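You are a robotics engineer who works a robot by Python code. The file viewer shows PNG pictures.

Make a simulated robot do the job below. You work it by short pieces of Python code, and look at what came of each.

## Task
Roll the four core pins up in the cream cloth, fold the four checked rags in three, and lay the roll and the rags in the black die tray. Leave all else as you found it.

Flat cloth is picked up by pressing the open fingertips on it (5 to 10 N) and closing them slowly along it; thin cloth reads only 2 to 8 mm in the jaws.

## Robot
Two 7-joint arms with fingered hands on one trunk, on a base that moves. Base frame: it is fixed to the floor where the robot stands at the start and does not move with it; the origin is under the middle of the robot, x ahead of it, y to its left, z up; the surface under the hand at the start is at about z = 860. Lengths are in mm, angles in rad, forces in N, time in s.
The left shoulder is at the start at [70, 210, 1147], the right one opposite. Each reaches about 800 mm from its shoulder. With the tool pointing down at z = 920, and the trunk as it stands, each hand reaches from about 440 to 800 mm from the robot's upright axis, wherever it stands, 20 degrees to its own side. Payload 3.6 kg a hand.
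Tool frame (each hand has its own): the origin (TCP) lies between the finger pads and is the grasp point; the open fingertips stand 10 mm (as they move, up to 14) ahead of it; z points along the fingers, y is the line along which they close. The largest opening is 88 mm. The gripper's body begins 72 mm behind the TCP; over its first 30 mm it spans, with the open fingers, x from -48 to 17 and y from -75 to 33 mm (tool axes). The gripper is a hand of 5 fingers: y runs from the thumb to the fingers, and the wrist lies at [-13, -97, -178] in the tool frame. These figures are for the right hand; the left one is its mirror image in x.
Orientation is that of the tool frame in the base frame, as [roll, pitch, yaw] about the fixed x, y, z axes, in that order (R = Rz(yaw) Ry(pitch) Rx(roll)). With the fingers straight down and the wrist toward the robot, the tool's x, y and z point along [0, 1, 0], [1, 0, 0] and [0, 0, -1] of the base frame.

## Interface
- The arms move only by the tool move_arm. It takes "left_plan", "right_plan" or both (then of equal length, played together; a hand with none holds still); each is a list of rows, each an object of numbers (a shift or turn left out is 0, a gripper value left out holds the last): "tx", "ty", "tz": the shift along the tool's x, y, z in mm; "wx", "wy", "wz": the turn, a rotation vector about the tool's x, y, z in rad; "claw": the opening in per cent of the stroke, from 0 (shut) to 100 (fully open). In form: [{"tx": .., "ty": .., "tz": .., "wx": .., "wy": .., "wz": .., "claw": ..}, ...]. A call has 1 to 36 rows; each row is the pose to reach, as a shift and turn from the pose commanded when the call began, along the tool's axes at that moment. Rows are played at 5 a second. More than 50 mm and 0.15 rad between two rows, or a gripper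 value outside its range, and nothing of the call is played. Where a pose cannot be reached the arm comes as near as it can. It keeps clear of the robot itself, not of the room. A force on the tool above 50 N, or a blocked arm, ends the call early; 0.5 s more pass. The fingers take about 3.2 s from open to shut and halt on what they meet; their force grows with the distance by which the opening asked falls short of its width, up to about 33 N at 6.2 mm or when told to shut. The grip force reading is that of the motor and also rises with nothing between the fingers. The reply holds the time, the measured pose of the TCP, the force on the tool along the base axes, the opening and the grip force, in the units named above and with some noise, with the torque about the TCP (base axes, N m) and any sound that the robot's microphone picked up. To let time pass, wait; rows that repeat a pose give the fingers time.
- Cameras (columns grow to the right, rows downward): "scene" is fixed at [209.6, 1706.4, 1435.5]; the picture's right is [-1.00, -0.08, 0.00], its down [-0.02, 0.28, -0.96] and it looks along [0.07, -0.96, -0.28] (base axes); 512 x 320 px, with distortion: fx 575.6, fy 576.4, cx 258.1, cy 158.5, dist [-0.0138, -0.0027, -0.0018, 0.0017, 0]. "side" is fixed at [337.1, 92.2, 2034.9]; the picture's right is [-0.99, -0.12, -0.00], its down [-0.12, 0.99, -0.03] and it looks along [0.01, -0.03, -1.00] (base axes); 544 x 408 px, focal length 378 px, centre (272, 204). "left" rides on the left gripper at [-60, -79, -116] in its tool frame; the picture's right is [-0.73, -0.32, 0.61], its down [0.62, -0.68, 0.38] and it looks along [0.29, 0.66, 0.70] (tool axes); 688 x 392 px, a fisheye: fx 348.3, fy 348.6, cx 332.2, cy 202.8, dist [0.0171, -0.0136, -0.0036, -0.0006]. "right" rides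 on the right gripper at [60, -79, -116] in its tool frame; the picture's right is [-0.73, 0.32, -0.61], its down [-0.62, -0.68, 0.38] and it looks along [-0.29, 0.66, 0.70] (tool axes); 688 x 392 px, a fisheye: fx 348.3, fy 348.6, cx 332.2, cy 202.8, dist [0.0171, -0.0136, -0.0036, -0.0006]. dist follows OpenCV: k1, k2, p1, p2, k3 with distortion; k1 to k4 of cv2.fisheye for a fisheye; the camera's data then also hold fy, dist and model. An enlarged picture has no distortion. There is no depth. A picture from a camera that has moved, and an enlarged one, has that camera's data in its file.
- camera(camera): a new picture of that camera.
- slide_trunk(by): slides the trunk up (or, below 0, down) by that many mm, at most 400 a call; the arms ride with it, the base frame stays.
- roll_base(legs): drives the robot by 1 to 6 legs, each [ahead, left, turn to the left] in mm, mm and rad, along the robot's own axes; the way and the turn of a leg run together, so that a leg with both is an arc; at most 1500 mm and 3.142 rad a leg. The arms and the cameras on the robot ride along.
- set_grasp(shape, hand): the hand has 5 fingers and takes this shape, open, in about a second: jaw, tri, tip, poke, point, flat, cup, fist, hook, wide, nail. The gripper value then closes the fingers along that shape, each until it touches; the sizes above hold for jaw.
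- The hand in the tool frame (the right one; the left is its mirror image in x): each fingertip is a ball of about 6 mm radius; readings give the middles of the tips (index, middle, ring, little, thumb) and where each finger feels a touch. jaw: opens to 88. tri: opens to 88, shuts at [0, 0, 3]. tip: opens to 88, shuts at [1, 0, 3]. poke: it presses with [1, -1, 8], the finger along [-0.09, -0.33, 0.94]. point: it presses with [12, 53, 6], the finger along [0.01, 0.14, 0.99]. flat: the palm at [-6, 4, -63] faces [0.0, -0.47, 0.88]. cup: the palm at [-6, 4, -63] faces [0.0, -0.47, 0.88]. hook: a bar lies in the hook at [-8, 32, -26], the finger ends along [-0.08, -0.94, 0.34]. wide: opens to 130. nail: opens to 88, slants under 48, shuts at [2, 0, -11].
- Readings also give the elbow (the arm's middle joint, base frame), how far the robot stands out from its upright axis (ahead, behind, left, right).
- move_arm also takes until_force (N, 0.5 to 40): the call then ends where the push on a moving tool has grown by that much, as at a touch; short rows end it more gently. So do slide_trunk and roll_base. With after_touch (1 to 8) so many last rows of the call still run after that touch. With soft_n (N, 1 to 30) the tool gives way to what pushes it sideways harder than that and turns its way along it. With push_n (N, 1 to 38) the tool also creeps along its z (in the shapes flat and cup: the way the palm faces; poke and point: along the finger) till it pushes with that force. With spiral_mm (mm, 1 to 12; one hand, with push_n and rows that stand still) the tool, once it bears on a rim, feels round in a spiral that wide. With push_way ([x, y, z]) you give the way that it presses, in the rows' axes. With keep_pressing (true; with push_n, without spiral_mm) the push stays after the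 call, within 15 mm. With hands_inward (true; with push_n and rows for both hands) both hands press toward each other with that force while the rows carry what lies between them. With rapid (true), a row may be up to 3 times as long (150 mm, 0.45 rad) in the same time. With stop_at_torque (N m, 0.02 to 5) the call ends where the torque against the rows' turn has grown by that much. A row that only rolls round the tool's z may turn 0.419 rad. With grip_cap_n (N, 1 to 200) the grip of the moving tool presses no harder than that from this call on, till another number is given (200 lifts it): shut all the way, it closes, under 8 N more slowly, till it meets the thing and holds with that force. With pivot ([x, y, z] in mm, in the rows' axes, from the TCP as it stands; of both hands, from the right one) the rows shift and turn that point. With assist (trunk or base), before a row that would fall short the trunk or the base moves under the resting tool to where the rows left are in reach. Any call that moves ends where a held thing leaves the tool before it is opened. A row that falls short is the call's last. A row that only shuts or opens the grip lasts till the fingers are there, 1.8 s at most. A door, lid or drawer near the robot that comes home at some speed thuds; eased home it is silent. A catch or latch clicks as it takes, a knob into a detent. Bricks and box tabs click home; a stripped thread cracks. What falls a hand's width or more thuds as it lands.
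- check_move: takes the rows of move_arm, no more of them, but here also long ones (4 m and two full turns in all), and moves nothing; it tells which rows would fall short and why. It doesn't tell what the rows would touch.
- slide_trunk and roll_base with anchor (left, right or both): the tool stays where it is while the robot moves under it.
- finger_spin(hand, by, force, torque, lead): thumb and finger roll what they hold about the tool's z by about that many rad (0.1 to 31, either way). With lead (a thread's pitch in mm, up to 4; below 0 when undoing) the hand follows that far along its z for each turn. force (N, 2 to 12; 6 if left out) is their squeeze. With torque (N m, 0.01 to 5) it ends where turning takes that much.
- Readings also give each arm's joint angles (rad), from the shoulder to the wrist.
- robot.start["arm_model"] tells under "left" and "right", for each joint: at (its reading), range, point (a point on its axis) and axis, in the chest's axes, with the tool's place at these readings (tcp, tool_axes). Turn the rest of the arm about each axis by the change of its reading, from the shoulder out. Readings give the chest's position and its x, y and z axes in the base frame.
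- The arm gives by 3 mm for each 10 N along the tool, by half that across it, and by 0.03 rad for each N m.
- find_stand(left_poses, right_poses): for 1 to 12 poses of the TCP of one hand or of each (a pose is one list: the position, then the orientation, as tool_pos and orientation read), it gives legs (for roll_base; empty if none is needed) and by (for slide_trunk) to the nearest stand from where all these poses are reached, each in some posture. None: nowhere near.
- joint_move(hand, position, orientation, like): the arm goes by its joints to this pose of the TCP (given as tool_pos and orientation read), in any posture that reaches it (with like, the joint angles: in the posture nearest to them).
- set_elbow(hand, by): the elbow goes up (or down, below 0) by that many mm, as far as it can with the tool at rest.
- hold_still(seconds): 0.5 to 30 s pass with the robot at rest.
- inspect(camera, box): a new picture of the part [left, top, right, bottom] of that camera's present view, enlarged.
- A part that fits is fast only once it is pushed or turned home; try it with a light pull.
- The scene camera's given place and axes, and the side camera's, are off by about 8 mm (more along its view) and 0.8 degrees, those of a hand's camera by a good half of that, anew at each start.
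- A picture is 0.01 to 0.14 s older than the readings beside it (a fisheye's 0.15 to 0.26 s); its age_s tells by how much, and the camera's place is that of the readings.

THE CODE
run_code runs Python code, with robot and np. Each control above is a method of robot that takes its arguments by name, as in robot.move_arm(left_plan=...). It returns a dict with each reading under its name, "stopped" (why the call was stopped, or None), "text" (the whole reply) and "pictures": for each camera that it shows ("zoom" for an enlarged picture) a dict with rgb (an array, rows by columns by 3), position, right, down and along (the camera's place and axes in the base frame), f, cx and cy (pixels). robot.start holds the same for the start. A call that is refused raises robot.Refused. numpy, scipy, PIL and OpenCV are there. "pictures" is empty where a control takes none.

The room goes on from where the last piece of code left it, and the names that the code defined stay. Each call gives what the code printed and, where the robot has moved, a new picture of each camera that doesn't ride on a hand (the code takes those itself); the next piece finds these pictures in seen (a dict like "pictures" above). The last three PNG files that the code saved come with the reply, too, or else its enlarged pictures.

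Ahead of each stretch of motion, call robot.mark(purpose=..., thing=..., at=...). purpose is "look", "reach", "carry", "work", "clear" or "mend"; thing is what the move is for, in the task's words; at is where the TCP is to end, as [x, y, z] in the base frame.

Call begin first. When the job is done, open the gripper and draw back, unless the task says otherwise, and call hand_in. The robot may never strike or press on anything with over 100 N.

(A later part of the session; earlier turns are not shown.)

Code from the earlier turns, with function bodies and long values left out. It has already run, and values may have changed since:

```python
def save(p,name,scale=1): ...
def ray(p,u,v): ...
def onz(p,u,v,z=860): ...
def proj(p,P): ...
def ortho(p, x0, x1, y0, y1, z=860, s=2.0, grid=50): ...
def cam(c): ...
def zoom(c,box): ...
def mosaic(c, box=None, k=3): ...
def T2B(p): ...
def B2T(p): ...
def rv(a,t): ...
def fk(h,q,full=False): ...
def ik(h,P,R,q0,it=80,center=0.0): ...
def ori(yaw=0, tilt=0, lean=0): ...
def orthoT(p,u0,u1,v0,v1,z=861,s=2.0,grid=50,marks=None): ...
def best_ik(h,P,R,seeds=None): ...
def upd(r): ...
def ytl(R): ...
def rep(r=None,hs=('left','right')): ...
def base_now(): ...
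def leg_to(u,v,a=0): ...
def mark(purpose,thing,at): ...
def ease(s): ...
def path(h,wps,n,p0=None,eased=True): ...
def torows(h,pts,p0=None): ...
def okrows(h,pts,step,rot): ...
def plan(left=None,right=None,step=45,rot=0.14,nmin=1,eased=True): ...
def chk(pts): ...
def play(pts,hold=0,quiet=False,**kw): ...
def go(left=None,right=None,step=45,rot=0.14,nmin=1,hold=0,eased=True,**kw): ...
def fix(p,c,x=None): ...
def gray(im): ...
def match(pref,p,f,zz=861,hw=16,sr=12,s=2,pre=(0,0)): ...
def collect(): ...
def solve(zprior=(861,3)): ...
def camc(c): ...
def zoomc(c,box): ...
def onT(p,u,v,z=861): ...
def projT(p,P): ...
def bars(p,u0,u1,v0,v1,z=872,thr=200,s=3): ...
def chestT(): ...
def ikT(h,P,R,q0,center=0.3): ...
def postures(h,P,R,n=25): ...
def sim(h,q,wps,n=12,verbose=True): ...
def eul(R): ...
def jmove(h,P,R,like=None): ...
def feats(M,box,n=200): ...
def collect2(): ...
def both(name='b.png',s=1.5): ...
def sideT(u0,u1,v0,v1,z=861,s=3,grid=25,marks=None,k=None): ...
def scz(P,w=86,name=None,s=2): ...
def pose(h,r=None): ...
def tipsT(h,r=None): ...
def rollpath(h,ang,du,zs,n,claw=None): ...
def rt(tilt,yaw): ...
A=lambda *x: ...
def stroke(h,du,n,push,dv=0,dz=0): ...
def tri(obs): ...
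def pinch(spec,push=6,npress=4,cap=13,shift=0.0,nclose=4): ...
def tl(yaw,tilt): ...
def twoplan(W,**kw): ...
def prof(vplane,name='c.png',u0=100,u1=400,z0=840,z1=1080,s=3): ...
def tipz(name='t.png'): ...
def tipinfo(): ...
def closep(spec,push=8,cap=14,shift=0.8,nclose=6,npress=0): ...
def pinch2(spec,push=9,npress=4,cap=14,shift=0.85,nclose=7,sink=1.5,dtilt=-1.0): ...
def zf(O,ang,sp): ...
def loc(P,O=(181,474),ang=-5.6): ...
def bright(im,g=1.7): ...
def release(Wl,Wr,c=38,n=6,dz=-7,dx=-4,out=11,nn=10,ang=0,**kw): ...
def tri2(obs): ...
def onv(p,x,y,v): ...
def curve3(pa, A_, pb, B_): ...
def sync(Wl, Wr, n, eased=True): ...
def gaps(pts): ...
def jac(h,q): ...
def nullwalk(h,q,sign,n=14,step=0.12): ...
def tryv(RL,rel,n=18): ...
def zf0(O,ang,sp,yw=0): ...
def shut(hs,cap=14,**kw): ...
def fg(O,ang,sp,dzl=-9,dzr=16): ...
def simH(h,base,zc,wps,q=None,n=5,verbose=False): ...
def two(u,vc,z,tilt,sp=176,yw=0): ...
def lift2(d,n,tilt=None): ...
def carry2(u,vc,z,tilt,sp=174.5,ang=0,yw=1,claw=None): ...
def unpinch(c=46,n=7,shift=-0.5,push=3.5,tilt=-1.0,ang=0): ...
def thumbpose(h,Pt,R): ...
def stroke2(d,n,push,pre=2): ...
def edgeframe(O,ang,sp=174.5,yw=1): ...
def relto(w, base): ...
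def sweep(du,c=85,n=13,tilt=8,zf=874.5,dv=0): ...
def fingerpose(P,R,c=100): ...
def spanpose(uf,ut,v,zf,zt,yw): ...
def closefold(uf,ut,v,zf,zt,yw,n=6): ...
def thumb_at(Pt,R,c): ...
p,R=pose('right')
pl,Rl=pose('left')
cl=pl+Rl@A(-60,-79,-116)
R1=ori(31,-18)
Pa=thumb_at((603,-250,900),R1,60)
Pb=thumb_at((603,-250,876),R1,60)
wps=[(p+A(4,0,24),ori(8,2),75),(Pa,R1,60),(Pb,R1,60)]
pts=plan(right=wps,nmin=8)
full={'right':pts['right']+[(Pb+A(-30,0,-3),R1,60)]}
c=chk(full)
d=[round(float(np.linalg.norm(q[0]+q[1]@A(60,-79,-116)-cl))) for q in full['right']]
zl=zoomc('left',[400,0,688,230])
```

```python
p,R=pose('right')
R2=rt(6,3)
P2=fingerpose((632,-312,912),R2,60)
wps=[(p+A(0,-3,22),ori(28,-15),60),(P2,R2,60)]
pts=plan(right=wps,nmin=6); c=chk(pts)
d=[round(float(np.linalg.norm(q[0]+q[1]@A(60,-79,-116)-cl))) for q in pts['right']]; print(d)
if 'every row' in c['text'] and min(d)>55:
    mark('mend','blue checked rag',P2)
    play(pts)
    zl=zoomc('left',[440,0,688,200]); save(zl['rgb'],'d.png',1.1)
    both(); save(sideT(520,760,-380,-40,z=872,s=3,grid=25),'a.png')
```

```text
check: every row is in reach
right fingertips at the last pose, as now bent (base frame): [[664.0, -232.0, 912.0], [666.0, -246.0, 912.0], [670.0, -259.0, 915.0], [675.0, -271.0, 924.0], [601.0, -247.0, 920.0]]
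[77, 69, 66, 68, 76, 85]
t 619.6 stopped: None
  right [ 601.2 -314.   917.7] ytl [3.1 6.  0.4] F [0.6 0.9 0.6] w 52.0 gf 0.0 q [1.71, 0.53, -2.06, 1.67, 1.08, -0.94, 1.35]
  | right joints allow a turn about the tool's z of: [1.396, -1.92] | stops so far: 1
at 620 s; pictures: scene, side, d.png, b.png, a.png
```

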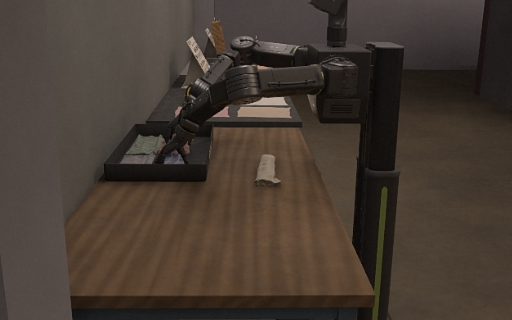

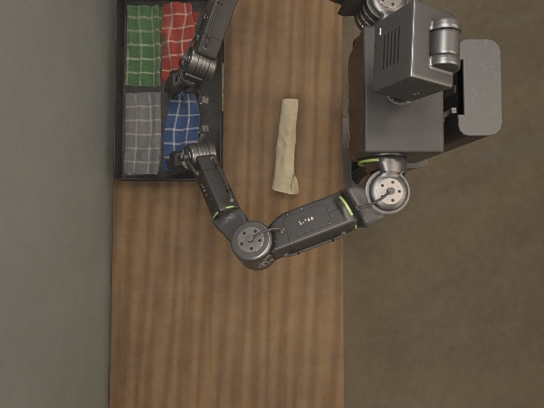

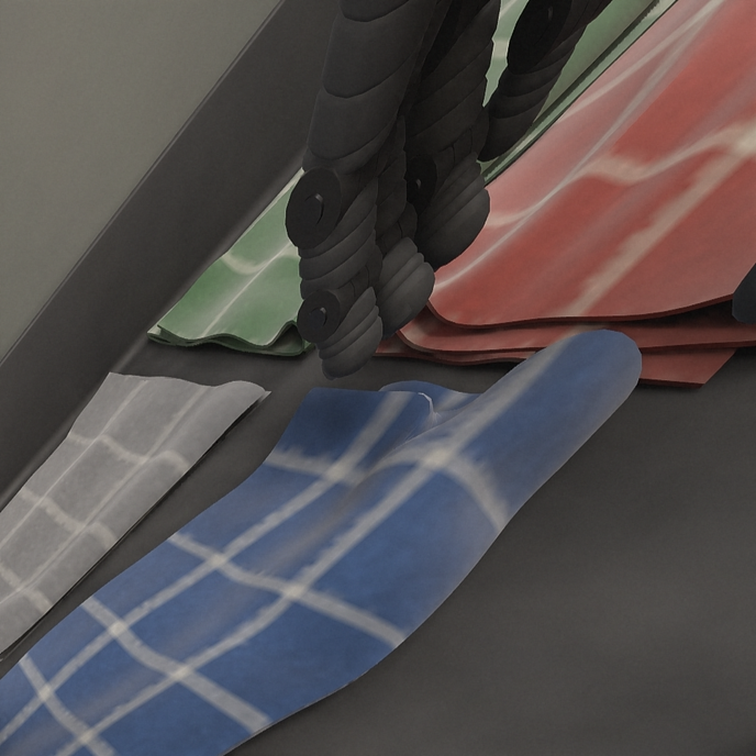

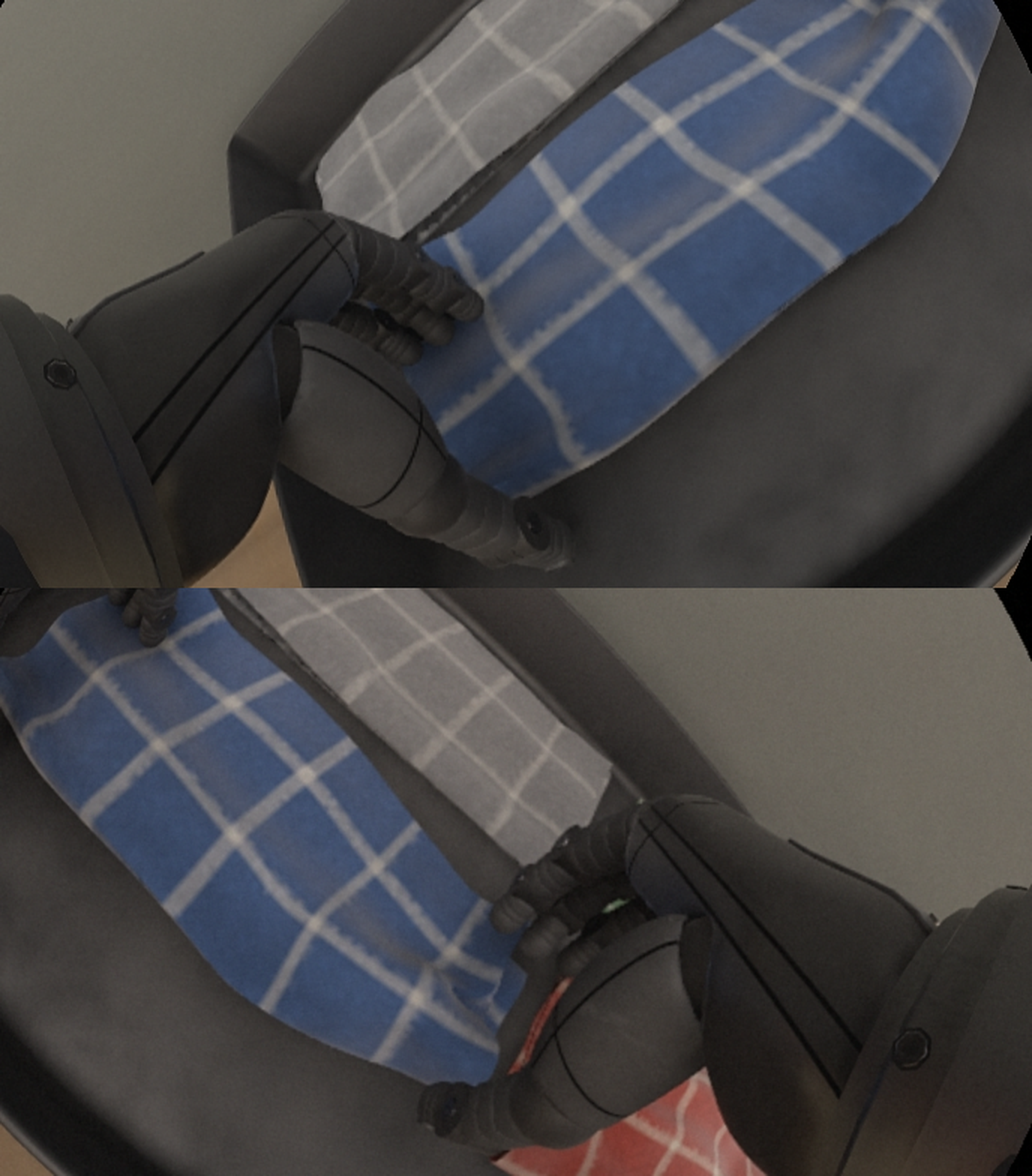

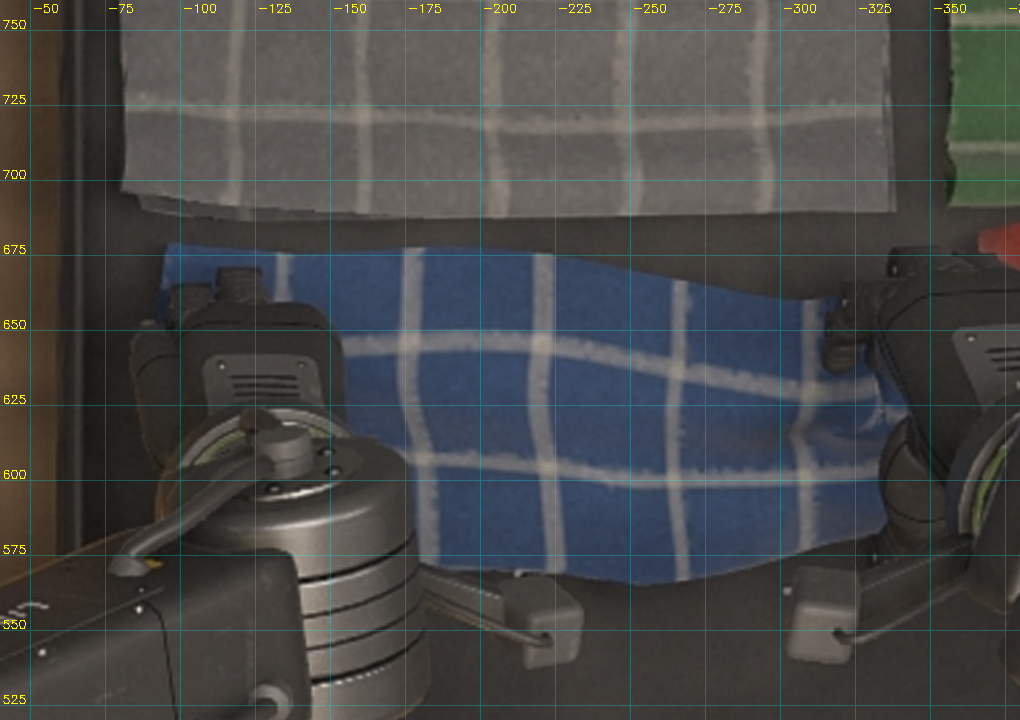

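```python
R2=rt(12,2)
P2=fingerpose((640,-305,878),R2,60)
pts=plan(right=[(P2+A(0,0,10),R2,60),(P2,R2,60)],nmin=4); c=chk(pts)
mark('mend','blue checked rag',P2+A(26,0,0))
play(pts)
r=stroke2({'right':(26,-2,0)},5,4.5,pre=2)
zl=zoomc('left',[440,0,688,200]); save(zl['rgb'],'d.png',1.1)
both(); save(sideT(520,760,-380,-40,z=872,s=3,grid=25),'a.png')
```

```text
check: every row is in reach
right fingertips at the last pose, as now bent (base frame): [[671.0, -224.0, 878.0], [673.0, -237.0, 878.0], [676.0, -251.0, 881.0], [682.0, -263.0, 890.0], [608.0, -238.0, 893.0]]
t 621.0 stopped: None
  right [ 609.3 -306.4  887.4] ytl [ 2.1 11.9  0.2] F [ 0.6  0.4 -0.1] w 52.0 gf 0.0 q [1.65, 0.44, -2.07, 1.49, 1.23, -0.91, 1.23]
  | right joints allow a turn about the tool's z of: [1.222, -1.571] | stops so far: 1
t 623.1 stopped: None
  right [ 635.2 -308.   881.7] ytl [ 2.1 11.7  0.2] F [-0.7  1.3  4. ] w 51.6 gf 0.0 q [1.61, 0.39, -2.04, 1.35, 1.28, -0.89, 1.12]
  | right joints allow a turn about the tool's z of: [1.222, -1.396] | stops so far: 1
at 623 s; pictures: scene, side, d.png, b.png, a.png
```

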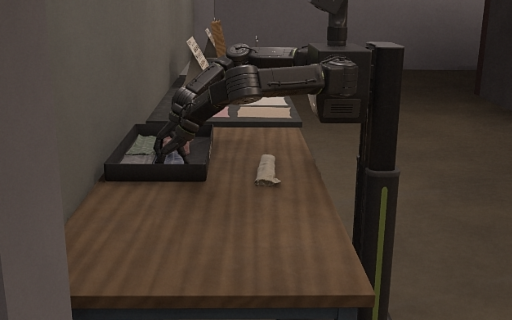

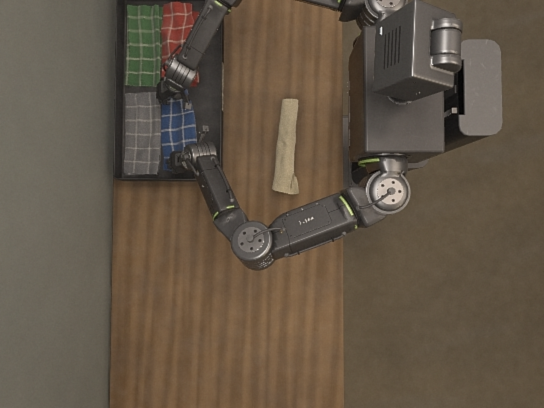

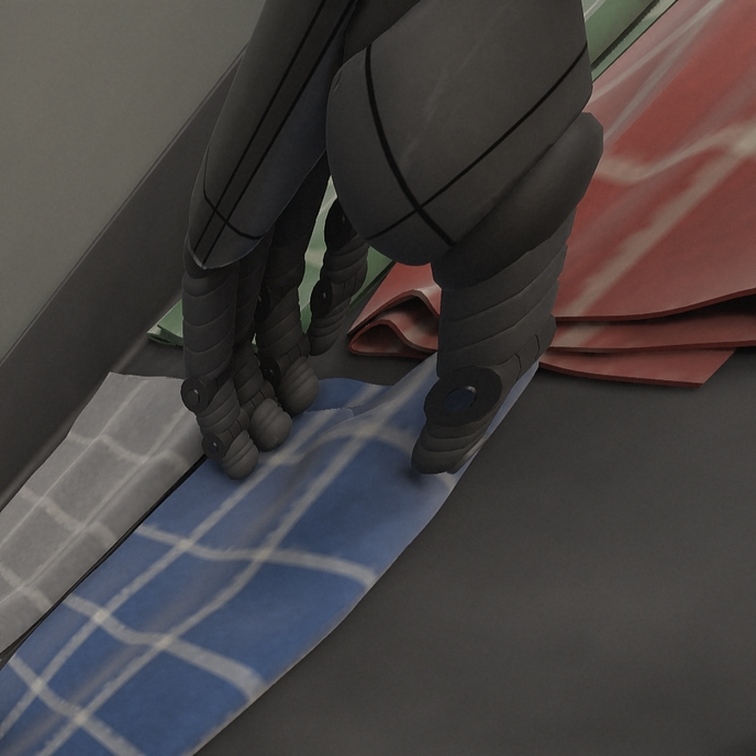

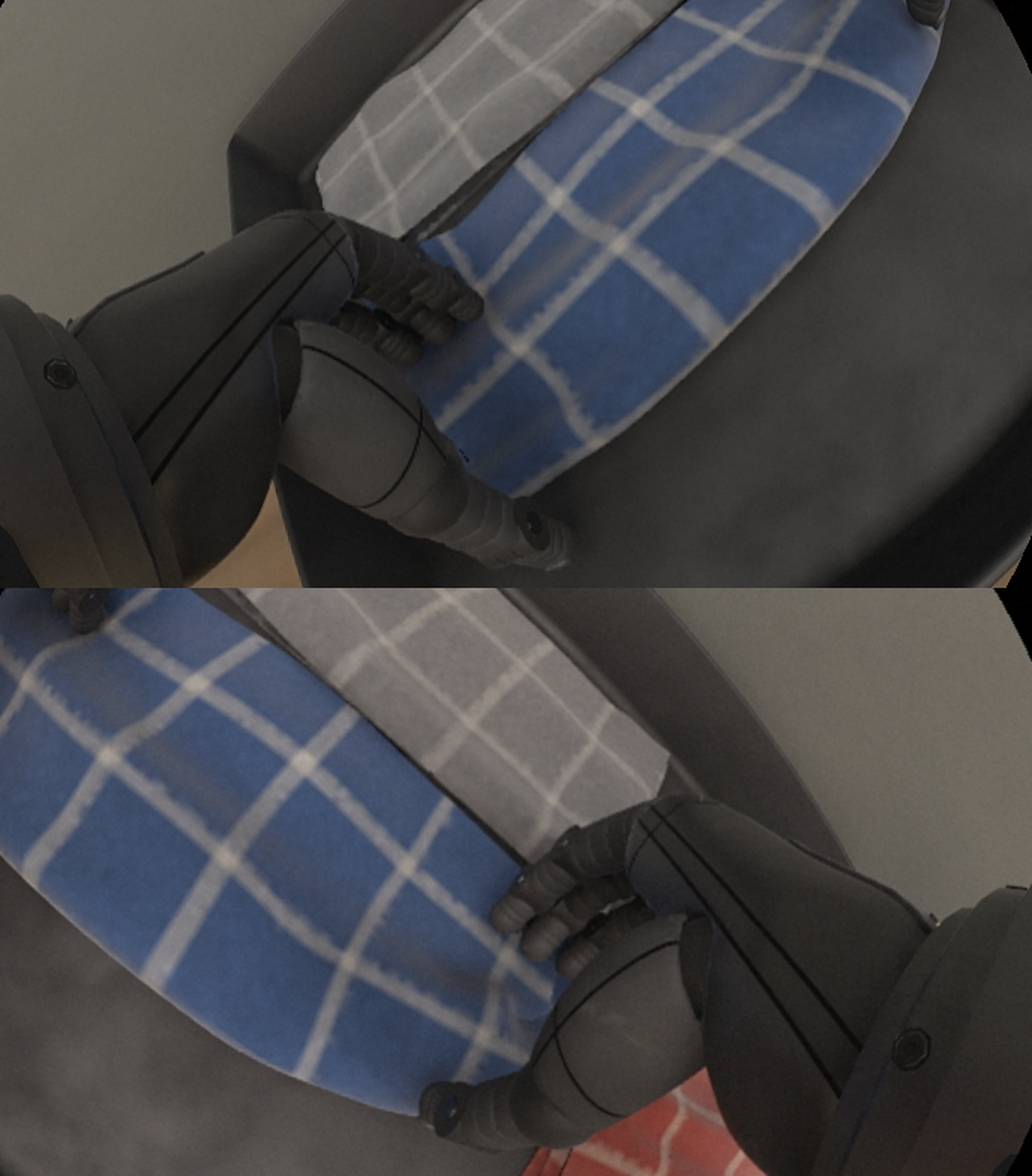

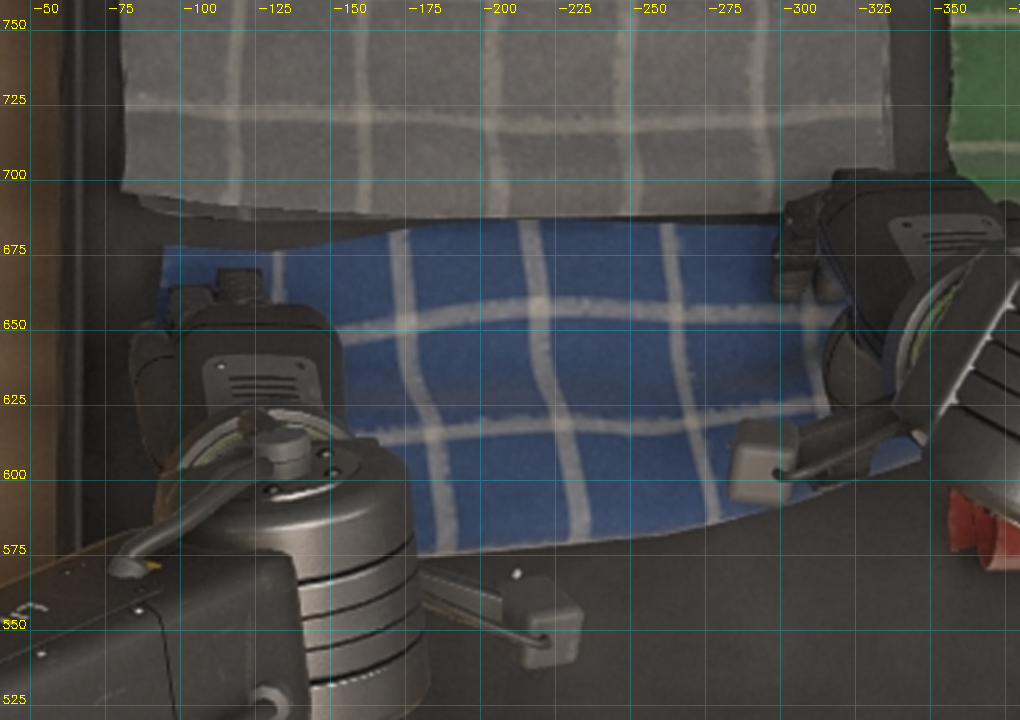

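```python
p,R=pose('right')
R2=rt(14,2)
P2=fingerpose((614,-316,905),R2,45)
pts=plan(right=[(p+A(-3,0,20),R,58),(P2,R2,45)],nmin=5); c=chk(pts)
mark('mend','blue checked rag',P2)
play(pts)
zl=zoomc('left',[520,0,688,130]); save(zl['rgb'],'d.png',1.1)
zr=zoomc('right',[220,170,420,370]); save(zr['rgb'],'e.png',1.1)
prof(-345,name='c.png',u0=570,u1=700,z0=845,z1=915,s=7)
print(tipsT('right'))
```

```text
check: every row is in reach
right fingertips at the last pose, as now bent (base frame): [[652.0, -237.0, 904.0], [653.0, -251.0, 904.0], [658.0, -264.0, 905.0], [664.0, -277.0, 915.0], [590.0, -251.0, 921.0]]
t 624.6 stopped: None
  right [ 590.4 -317.2  914.3] ytl [ 2.2 14.   0.6] F [ 0.5  0.3 -0.3] w 40.0 gf 0.1 q [1.71, 0.51, -2.05, 1.6, 1.28, -0.97, 1.21]
  | right joints allow a turn about the tool's z of: [1.222, -1.745] | stops so far: 1
[[ 613.5 -311.4  905.4]
 [ 614.8 -324.9  904.7]
 [ 616.8 -339.1  907.6]
 [ 621.4 -351.   917. ]
 [ 564.8 -318.2  919.2]]
at 625 s; pictures: scene, side, d.png, e.png, c.png
```

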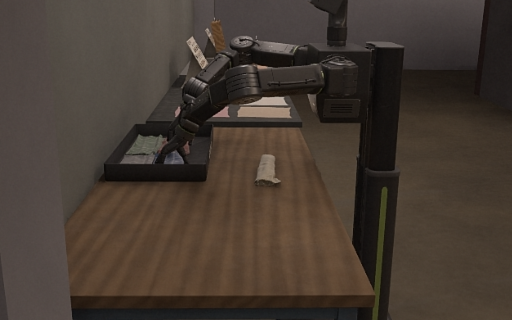

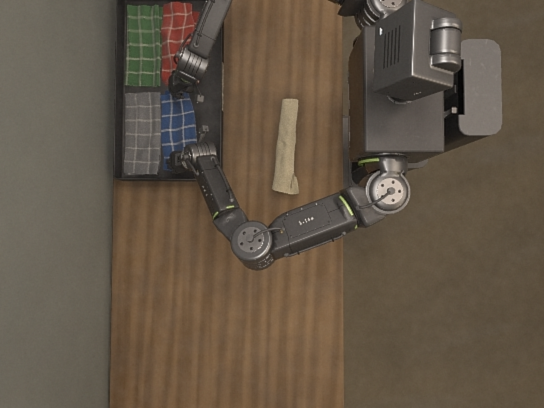

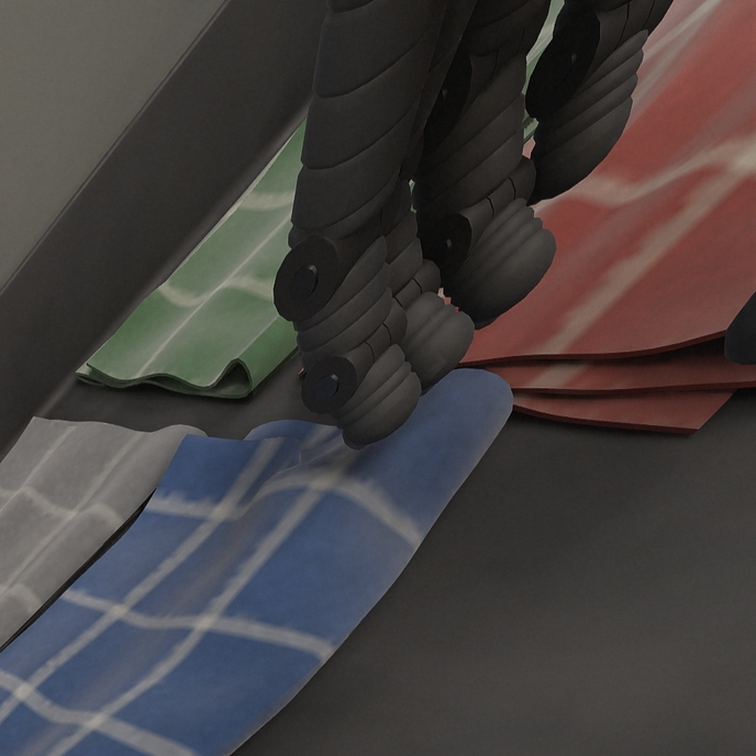

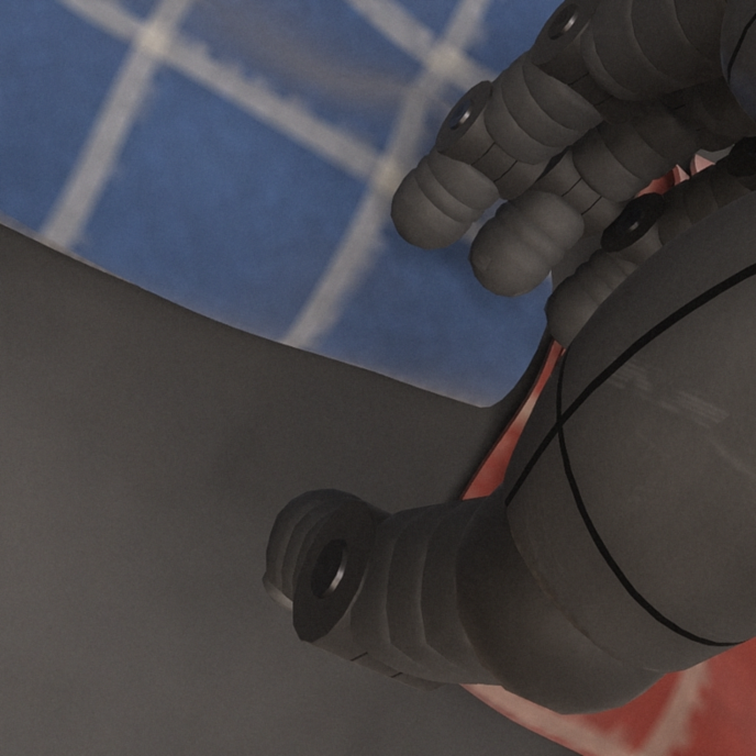

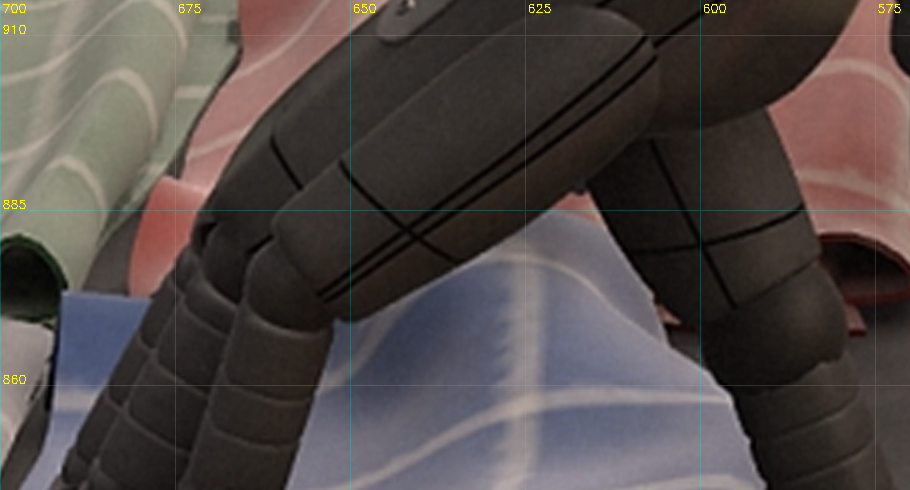

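```python
R2=rt(14,2)
F=lambda u,z: (fingerpose((u,-316,z),R2,45),R2,45)
pts={'right':[F(612,896),F(613,890),F(618,885),F(624,881),F(629,878),F(631,876)]}
mark('mend','blue checked rag',F(607,874)[0])
play(pts)
zl=zoomc('left',[520,0,688,130]); save(zl['rgb'],'d.png',1.1)
zr=zoomc('right',[220,170,420,370]); save(zr['rgb'],'e.png',1.1)
print(tipsT('right'))
```

```text
t 626.2 stopped: None
  right [ 607.  -316.8  884.9] ytl [ 1.6 14.1  0.6] F [-0.5  0.9  1.4] w 39.8 gf 0.1 q [1.63, 0.46, -2.04, 1.48, 1.27, -0.93, 1.17]
  | right joints allow a turn about the tool's z of: [1.222, -1.571] | stops so far: 1
[[ 630.2 -311.3  876. ]
 [ 630.3 -325.   875.6]
 [ 633.2 -339.   878.1]
 [ 637.7 -351.   887.6]
 [ 581.2 -318.   890.6]]
at 626 s; pictures: scene, side, d.png, e.png
```

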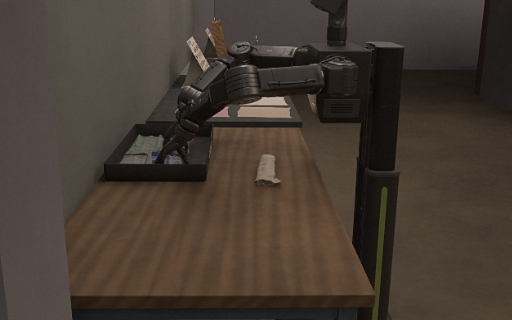

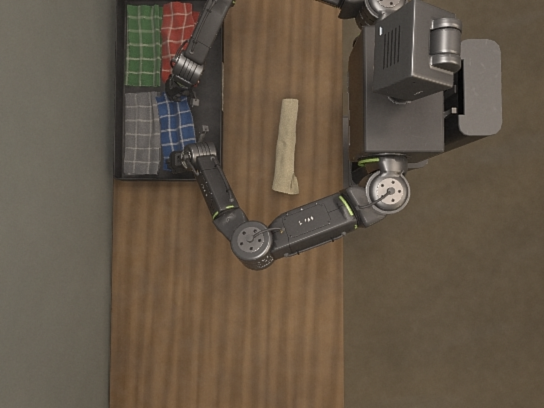

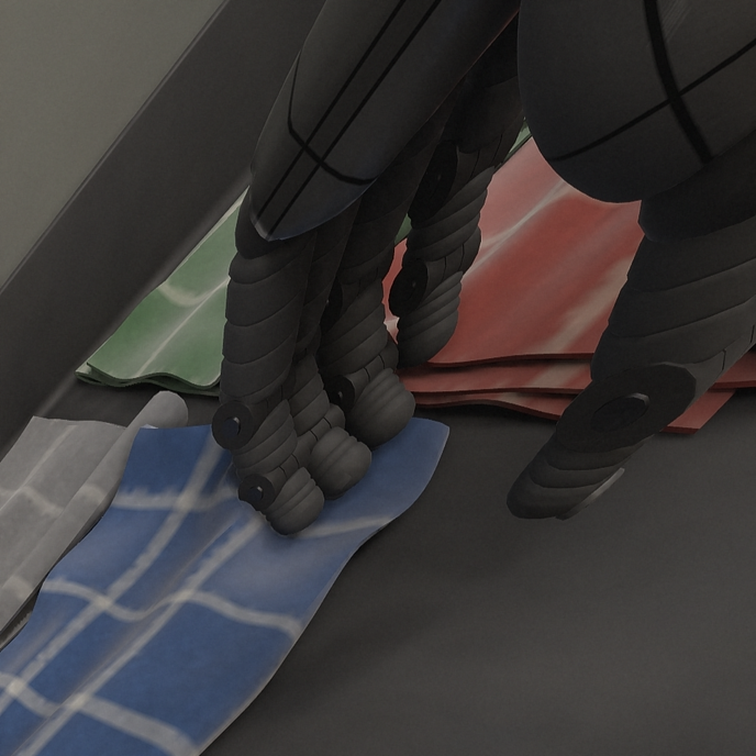

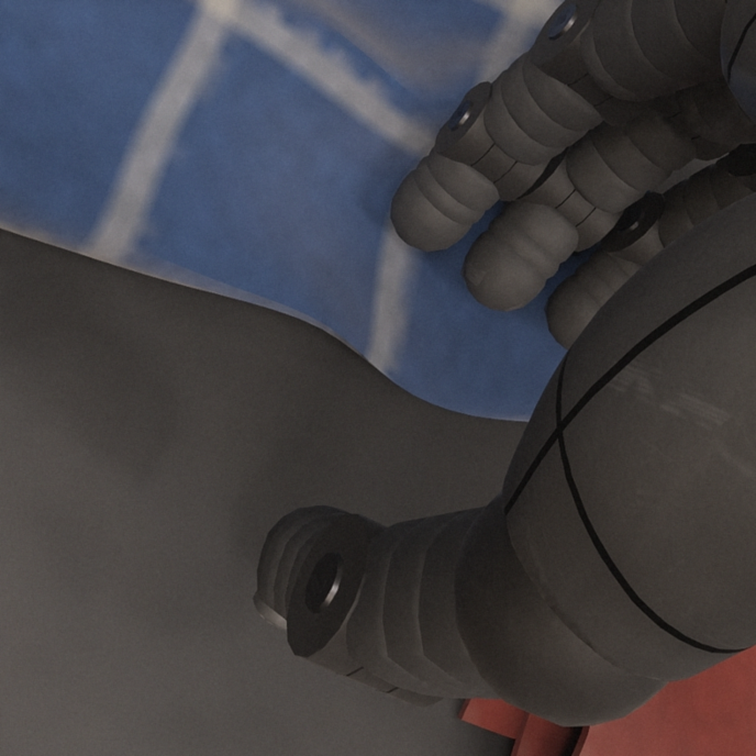

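```python
r=stroke2({'right':(-27,0,0)},6,4.0,pre=1)
zl=zoomc('left',[480,0,688,170]); save(zl['rgb'],'d.png',1.1)
both(); save(sideT(520,830,-380,-40,z=872,s=3,grid=25),'a.png')
```

```text
t 628.2 stopped: None
  right [ 580.2 -316.9  881.2] ytl [ 1.6 13.9  0.5] F [2.  0.7 4.5] w 39.8 gf 0.0 q [1.64, 0.51, -2.05, 1.61, 1.19, -0.95, 1.28]
  | right joints allow a turn about the tool's z of: [1.396, -1.745] | stops so far: 1
at 628 s; pictures: scene, side, d.png, b.png, a.png
```

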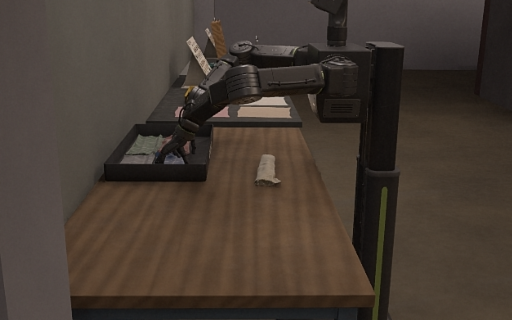

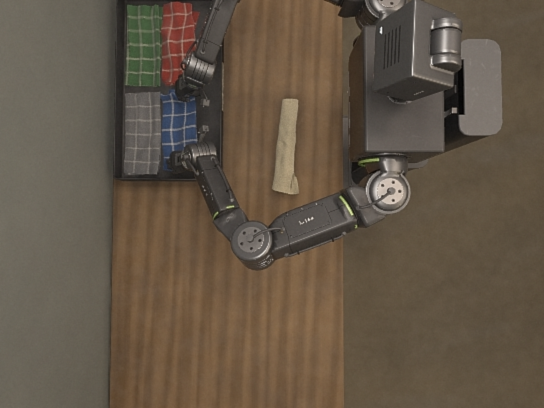

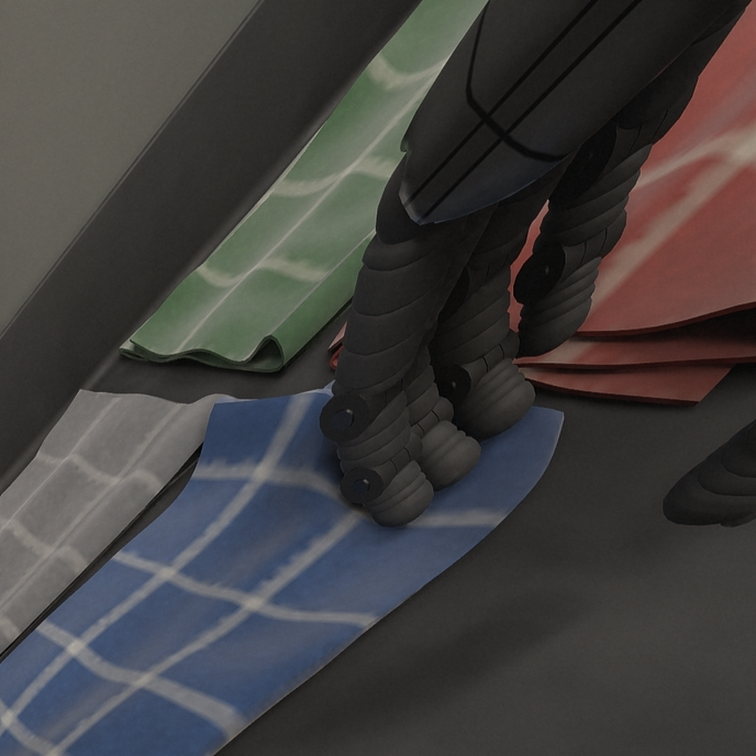

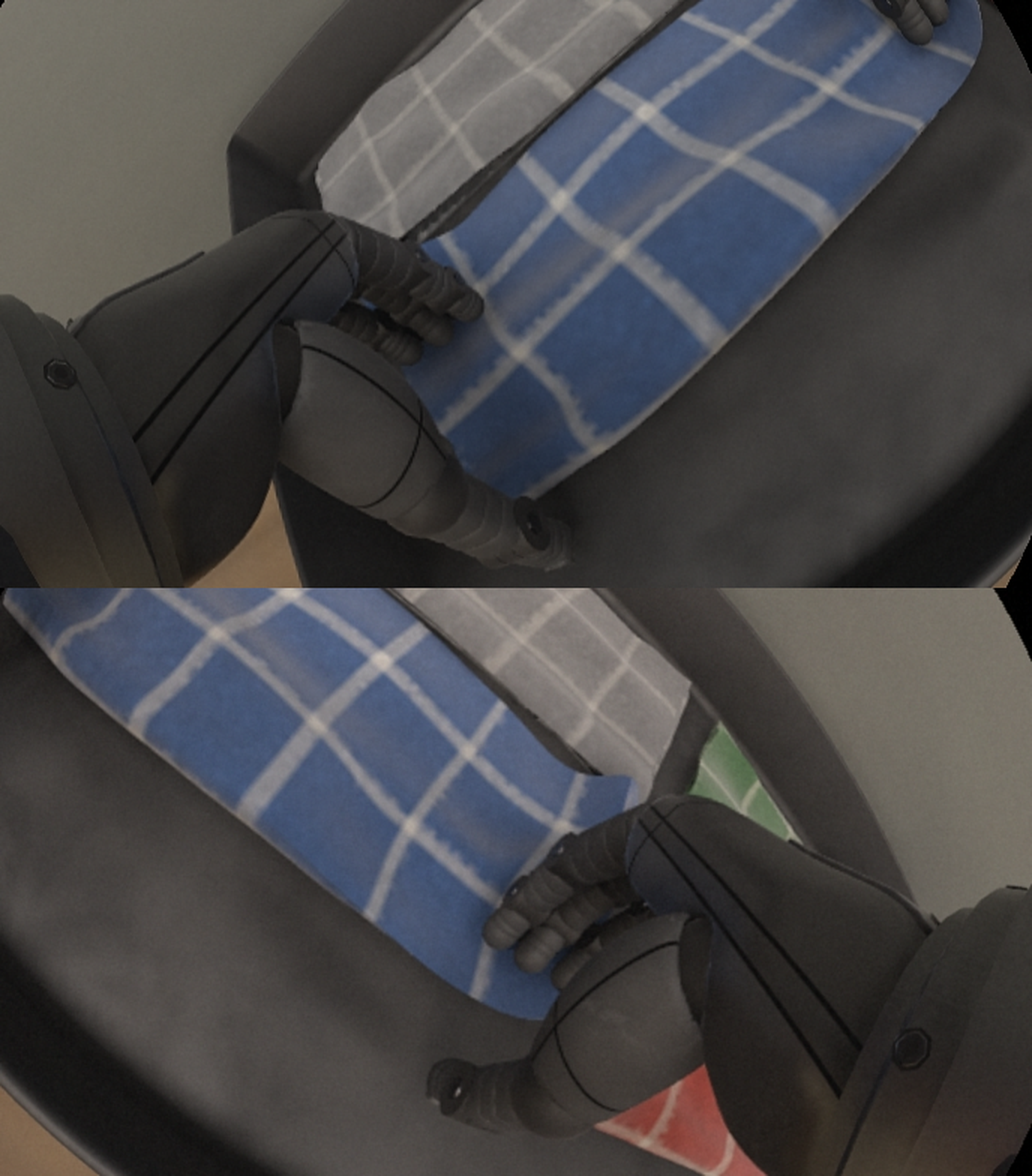

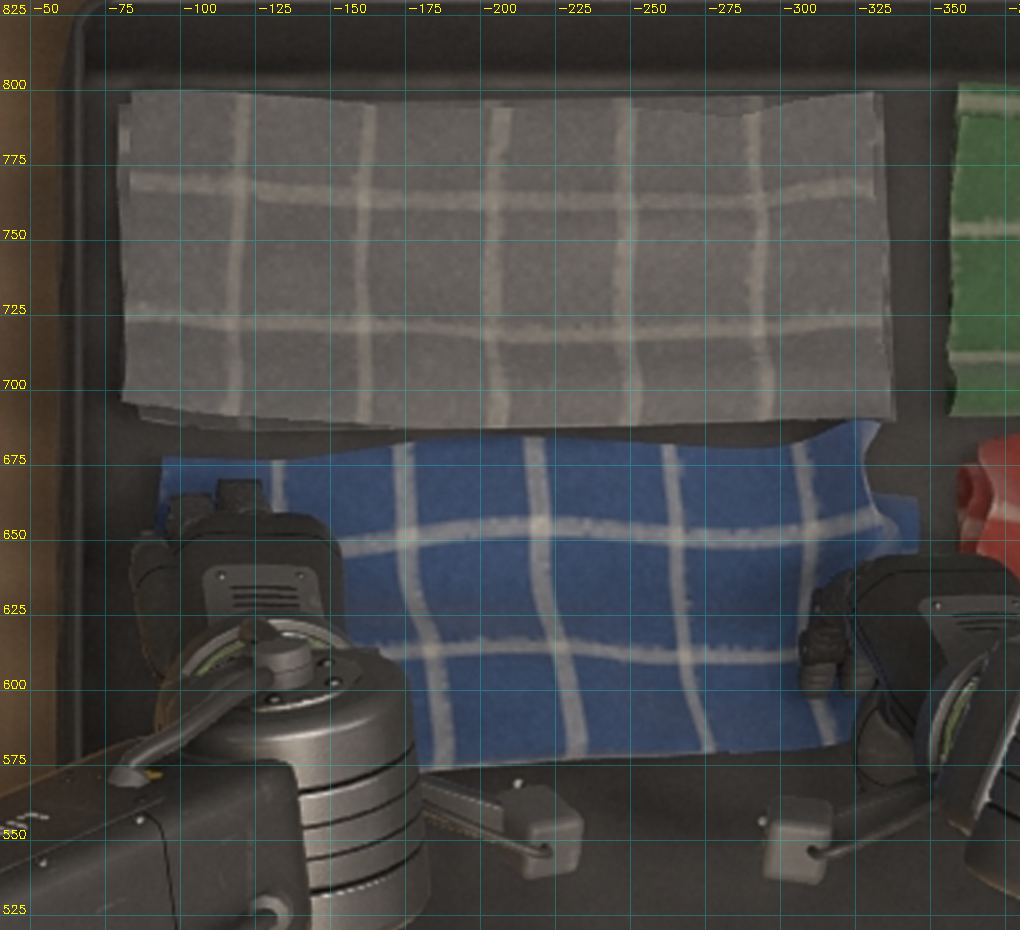

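```python
save(bright(sideT(220,380,-350,10,z=872,s=3,grid=25)) if False else sideT(220,380,-350,10,z=872,s=3,grid=25),'a.png')
prof(-25,name='c.png',u0=230,u1=380,z0=845,z1=965,s=6)
```

```text
at 628 s; pictures: a.png, c.png
```

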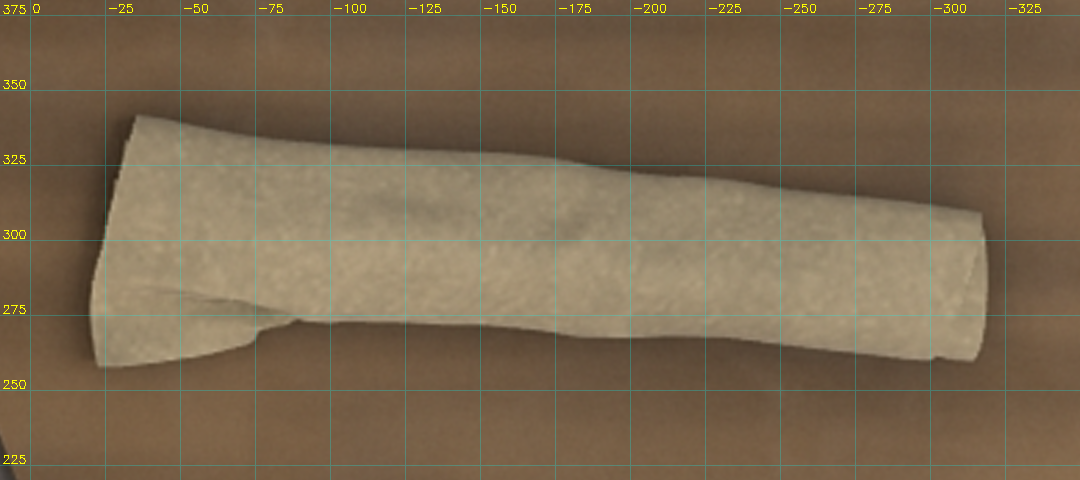

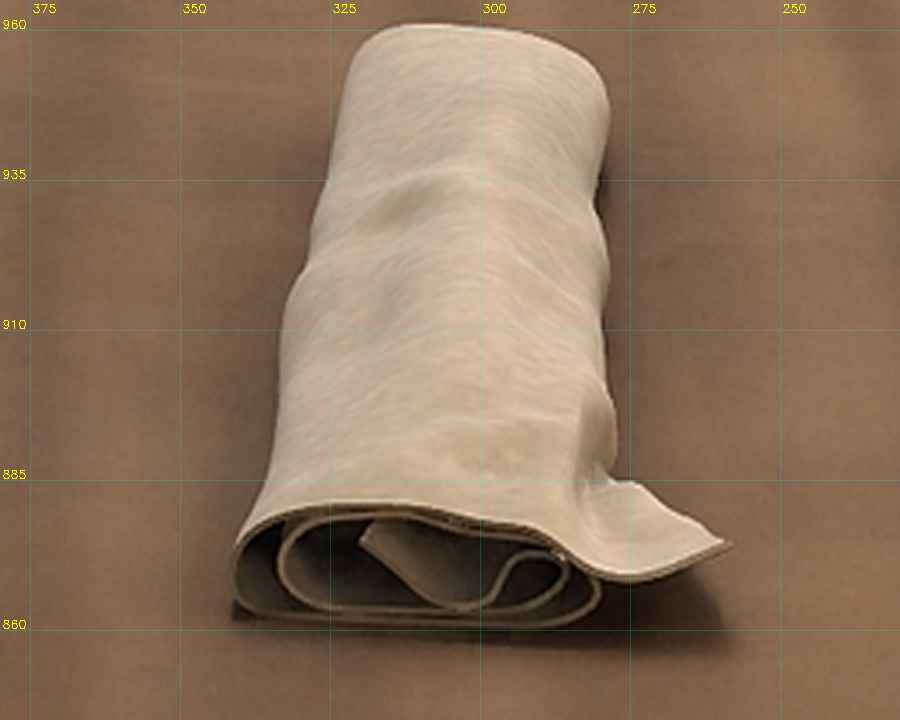

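```python
p=fix(robot.start['pictures']['side'],'side')
save(orthoT(p,120,840,-700,650,z=865,s=1,grid=50),'a.png')
import glob,os
fs=sorted(glob.glob('*.png'),key=os.path.getmtime); print(len(fs),fs[:5],os.getcwd())
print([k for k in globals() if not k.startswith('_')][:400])
```

```text
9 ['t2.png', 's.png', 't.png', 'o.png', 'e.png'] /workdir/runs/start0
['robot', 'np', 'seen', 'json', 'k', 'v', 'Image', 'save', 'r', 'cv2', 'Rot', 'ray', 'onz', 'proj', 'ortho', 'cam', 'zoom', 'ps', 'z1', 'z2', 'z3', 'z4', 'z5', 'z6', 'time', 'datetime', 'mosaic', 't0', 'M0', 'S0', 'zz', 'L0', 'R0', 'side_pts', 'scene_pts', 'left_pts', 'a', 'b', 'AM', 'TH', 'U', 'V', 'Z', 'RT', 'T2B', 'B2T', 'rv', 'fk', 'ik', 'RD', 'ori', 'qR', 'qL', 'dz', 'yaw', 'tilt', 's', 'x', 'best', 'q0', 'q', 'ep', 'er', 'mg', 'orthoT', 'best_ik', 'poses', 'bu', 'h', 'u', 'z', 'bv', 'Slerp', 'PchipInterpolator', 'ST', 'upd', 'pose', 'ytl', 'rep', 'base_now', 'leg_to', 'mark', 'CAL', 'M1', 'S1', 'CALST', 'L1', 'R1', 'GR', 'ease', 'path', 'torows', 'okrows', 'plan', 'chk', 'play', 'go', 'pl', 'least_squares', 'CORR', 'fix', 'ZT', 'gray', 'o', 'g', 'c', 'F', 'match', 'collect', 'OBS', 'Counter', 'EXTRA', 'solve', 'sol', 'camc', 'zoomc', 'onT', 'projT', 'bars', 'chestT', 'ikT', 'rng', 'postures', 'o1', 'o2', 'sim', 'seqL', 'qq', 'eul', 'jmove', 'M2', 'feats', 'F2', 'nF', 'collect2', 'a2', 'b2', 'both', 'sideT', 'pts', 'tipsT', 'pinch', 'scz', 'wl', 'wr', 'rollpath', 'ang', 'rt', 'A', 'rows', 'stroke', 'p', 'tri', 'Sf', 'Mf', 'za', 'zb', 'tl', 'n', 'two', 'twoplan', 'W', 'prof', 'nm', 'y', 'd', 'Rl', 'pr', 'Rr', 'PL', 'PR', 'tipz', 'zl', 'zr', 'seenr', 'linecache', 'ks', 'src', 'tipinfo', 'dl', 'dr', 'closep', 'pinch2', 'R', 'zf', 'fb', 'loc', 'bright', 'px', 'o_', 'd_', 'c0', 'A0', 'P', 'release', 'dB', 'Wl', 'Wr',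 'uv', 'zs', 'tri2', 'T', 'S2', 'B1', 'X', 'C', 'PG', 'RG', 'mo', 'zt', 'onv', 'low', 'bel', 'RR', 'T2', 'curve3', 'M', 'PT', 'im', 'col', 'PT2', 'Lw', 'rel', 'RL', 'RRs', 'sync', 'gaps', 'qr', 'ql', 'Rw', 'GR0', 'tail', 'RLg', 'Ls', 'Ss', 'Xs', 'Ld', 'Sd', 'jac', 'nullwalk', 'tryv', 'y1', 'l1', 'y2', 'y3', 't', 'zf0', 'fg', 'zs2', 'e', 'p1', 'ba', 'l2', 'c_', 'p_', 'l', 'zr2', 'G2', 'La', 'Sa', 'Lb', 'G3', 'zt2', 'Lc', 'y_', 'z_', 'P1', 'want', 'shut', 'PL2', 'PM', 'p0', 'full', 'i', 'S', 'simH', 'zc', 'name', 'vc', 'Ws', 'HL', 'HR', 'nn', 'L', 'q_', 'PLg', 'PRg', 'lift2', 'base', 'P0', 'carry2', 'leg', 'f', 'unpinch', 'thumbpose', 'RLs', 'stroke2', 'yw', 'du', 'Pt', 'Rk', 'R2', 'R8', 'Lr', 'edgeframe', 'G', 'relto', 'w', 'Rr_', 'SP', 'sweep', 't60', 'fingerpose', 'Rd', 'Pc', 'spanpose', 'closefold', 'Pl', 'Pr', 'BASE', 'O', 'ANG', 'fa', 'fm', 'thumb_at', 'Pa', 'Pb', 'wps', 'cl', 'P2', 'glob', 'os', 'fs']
at 628 s; pictures: a.png
```

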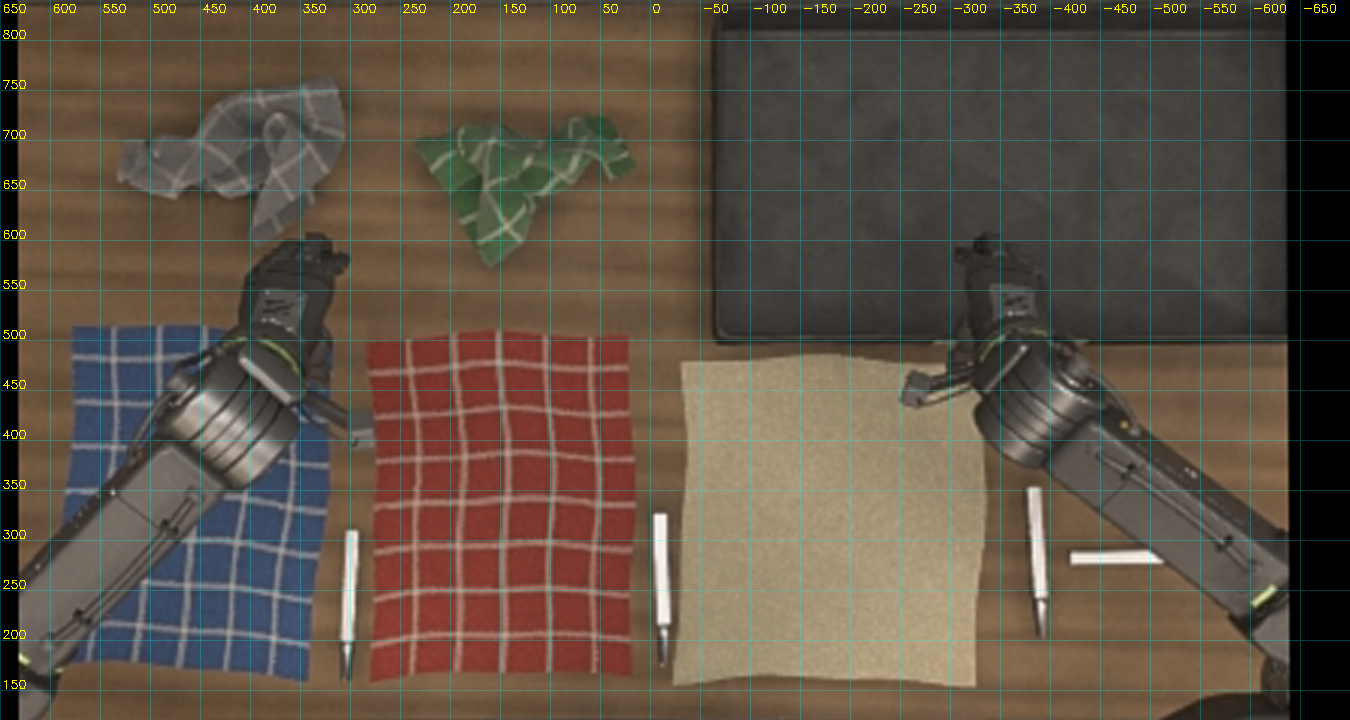

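```python
BASE=(-228,-85,0)
wR=(A(296,-168,960),ori(-5,0),85); wL=(A(-228+480,-85+190,1000),ori(-8,0),85)
wl,wr=relto((wL,wR),BASE)
pl,Rl=pose('left'); pr,Rr=pose('right')
Wl=[(pl+A(0,-2,25),Rl,85),(A(585,-118,958),ori(-3,4),85),wl]; Wr=[(pr+A(0,0,25),rt(12,2),50),(A(572,-312,945),rt(5,0),70),wr]
pts=sync(Wl,Wr,8); c=chk(pts); print(gaps(pts)); print([okrows(h,pts[h],48,0.145) for h in pts])
print(simH('right',BASE,1206,[(A(296,-168,960),ori(-5,0)),(A(296,-168,872),ori(-5,0)),(A(296,-168,975),ori(10,0))]))
print(simH('right',(0,-365,0),1206,[(A(540,-465,975),ori(12,0)),(A(580,-465,900),ori(12,0)),(A(555,-465,878),ori(12,0))]))
print([np.round(q[0]) for q in pts['left']]); print([np.round(q[0]) for q in pts['right']])
```

```text
check: every row is in reach
left fingertips at the last pose, as now bent (base frame): [[546.0, 30.0, 997.0], [546.0, 44.0, 997.0], [546.0, 58.0, 1001.0], [546.0, 71.0, 1014.0], [459.0, 36.0, 998.0]]
right fingertips at the last pose, as now bent (base frame): [[603.0, -224.0, 958.0], [605.0, -238.0, 958.0], [605.0, -252.0, 961.0], [608.0, -264.0, 971.0], [551.0, -231.0, 959.0]]
[195. 194. 195. 200. 216. 238. 261. 279.]
[True, True]
[(np.float64(0.0), 0.26, 1.95), (np.float64(0.0), 0.27, 1.84), (np.float64(0.0), 0.28, 1.98)]
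[(np.float64(0.0), 0.37, 1.93), (np.float64(0.0), 0.4, 1.67), (np.float64(0.0), 0.42, 1.75)]
[array([ 600., -123.,  900.]), array([ 597., -122.,  926.]), array([ 587., -119.,  955.]), array([ 574., -110.,  971.]), array([556., -92., 985.]), array([536., -67., 995.]), array([517., -42., 999.]), array([ 502.,  -22., 1000.])]
[array([ 580., -317.,  900.]), array([ 579., -316.,  922.]), array([ 573., -313.,  943.]), array([ 567., -309.,  950.]), array([ 562., -305.,  955.]), array([ 556., -301.,  958.]), array([ 551., -298.,  960.]), array([ 548., -295.,  960.])]
at 628 s; pictures: scene, side
```

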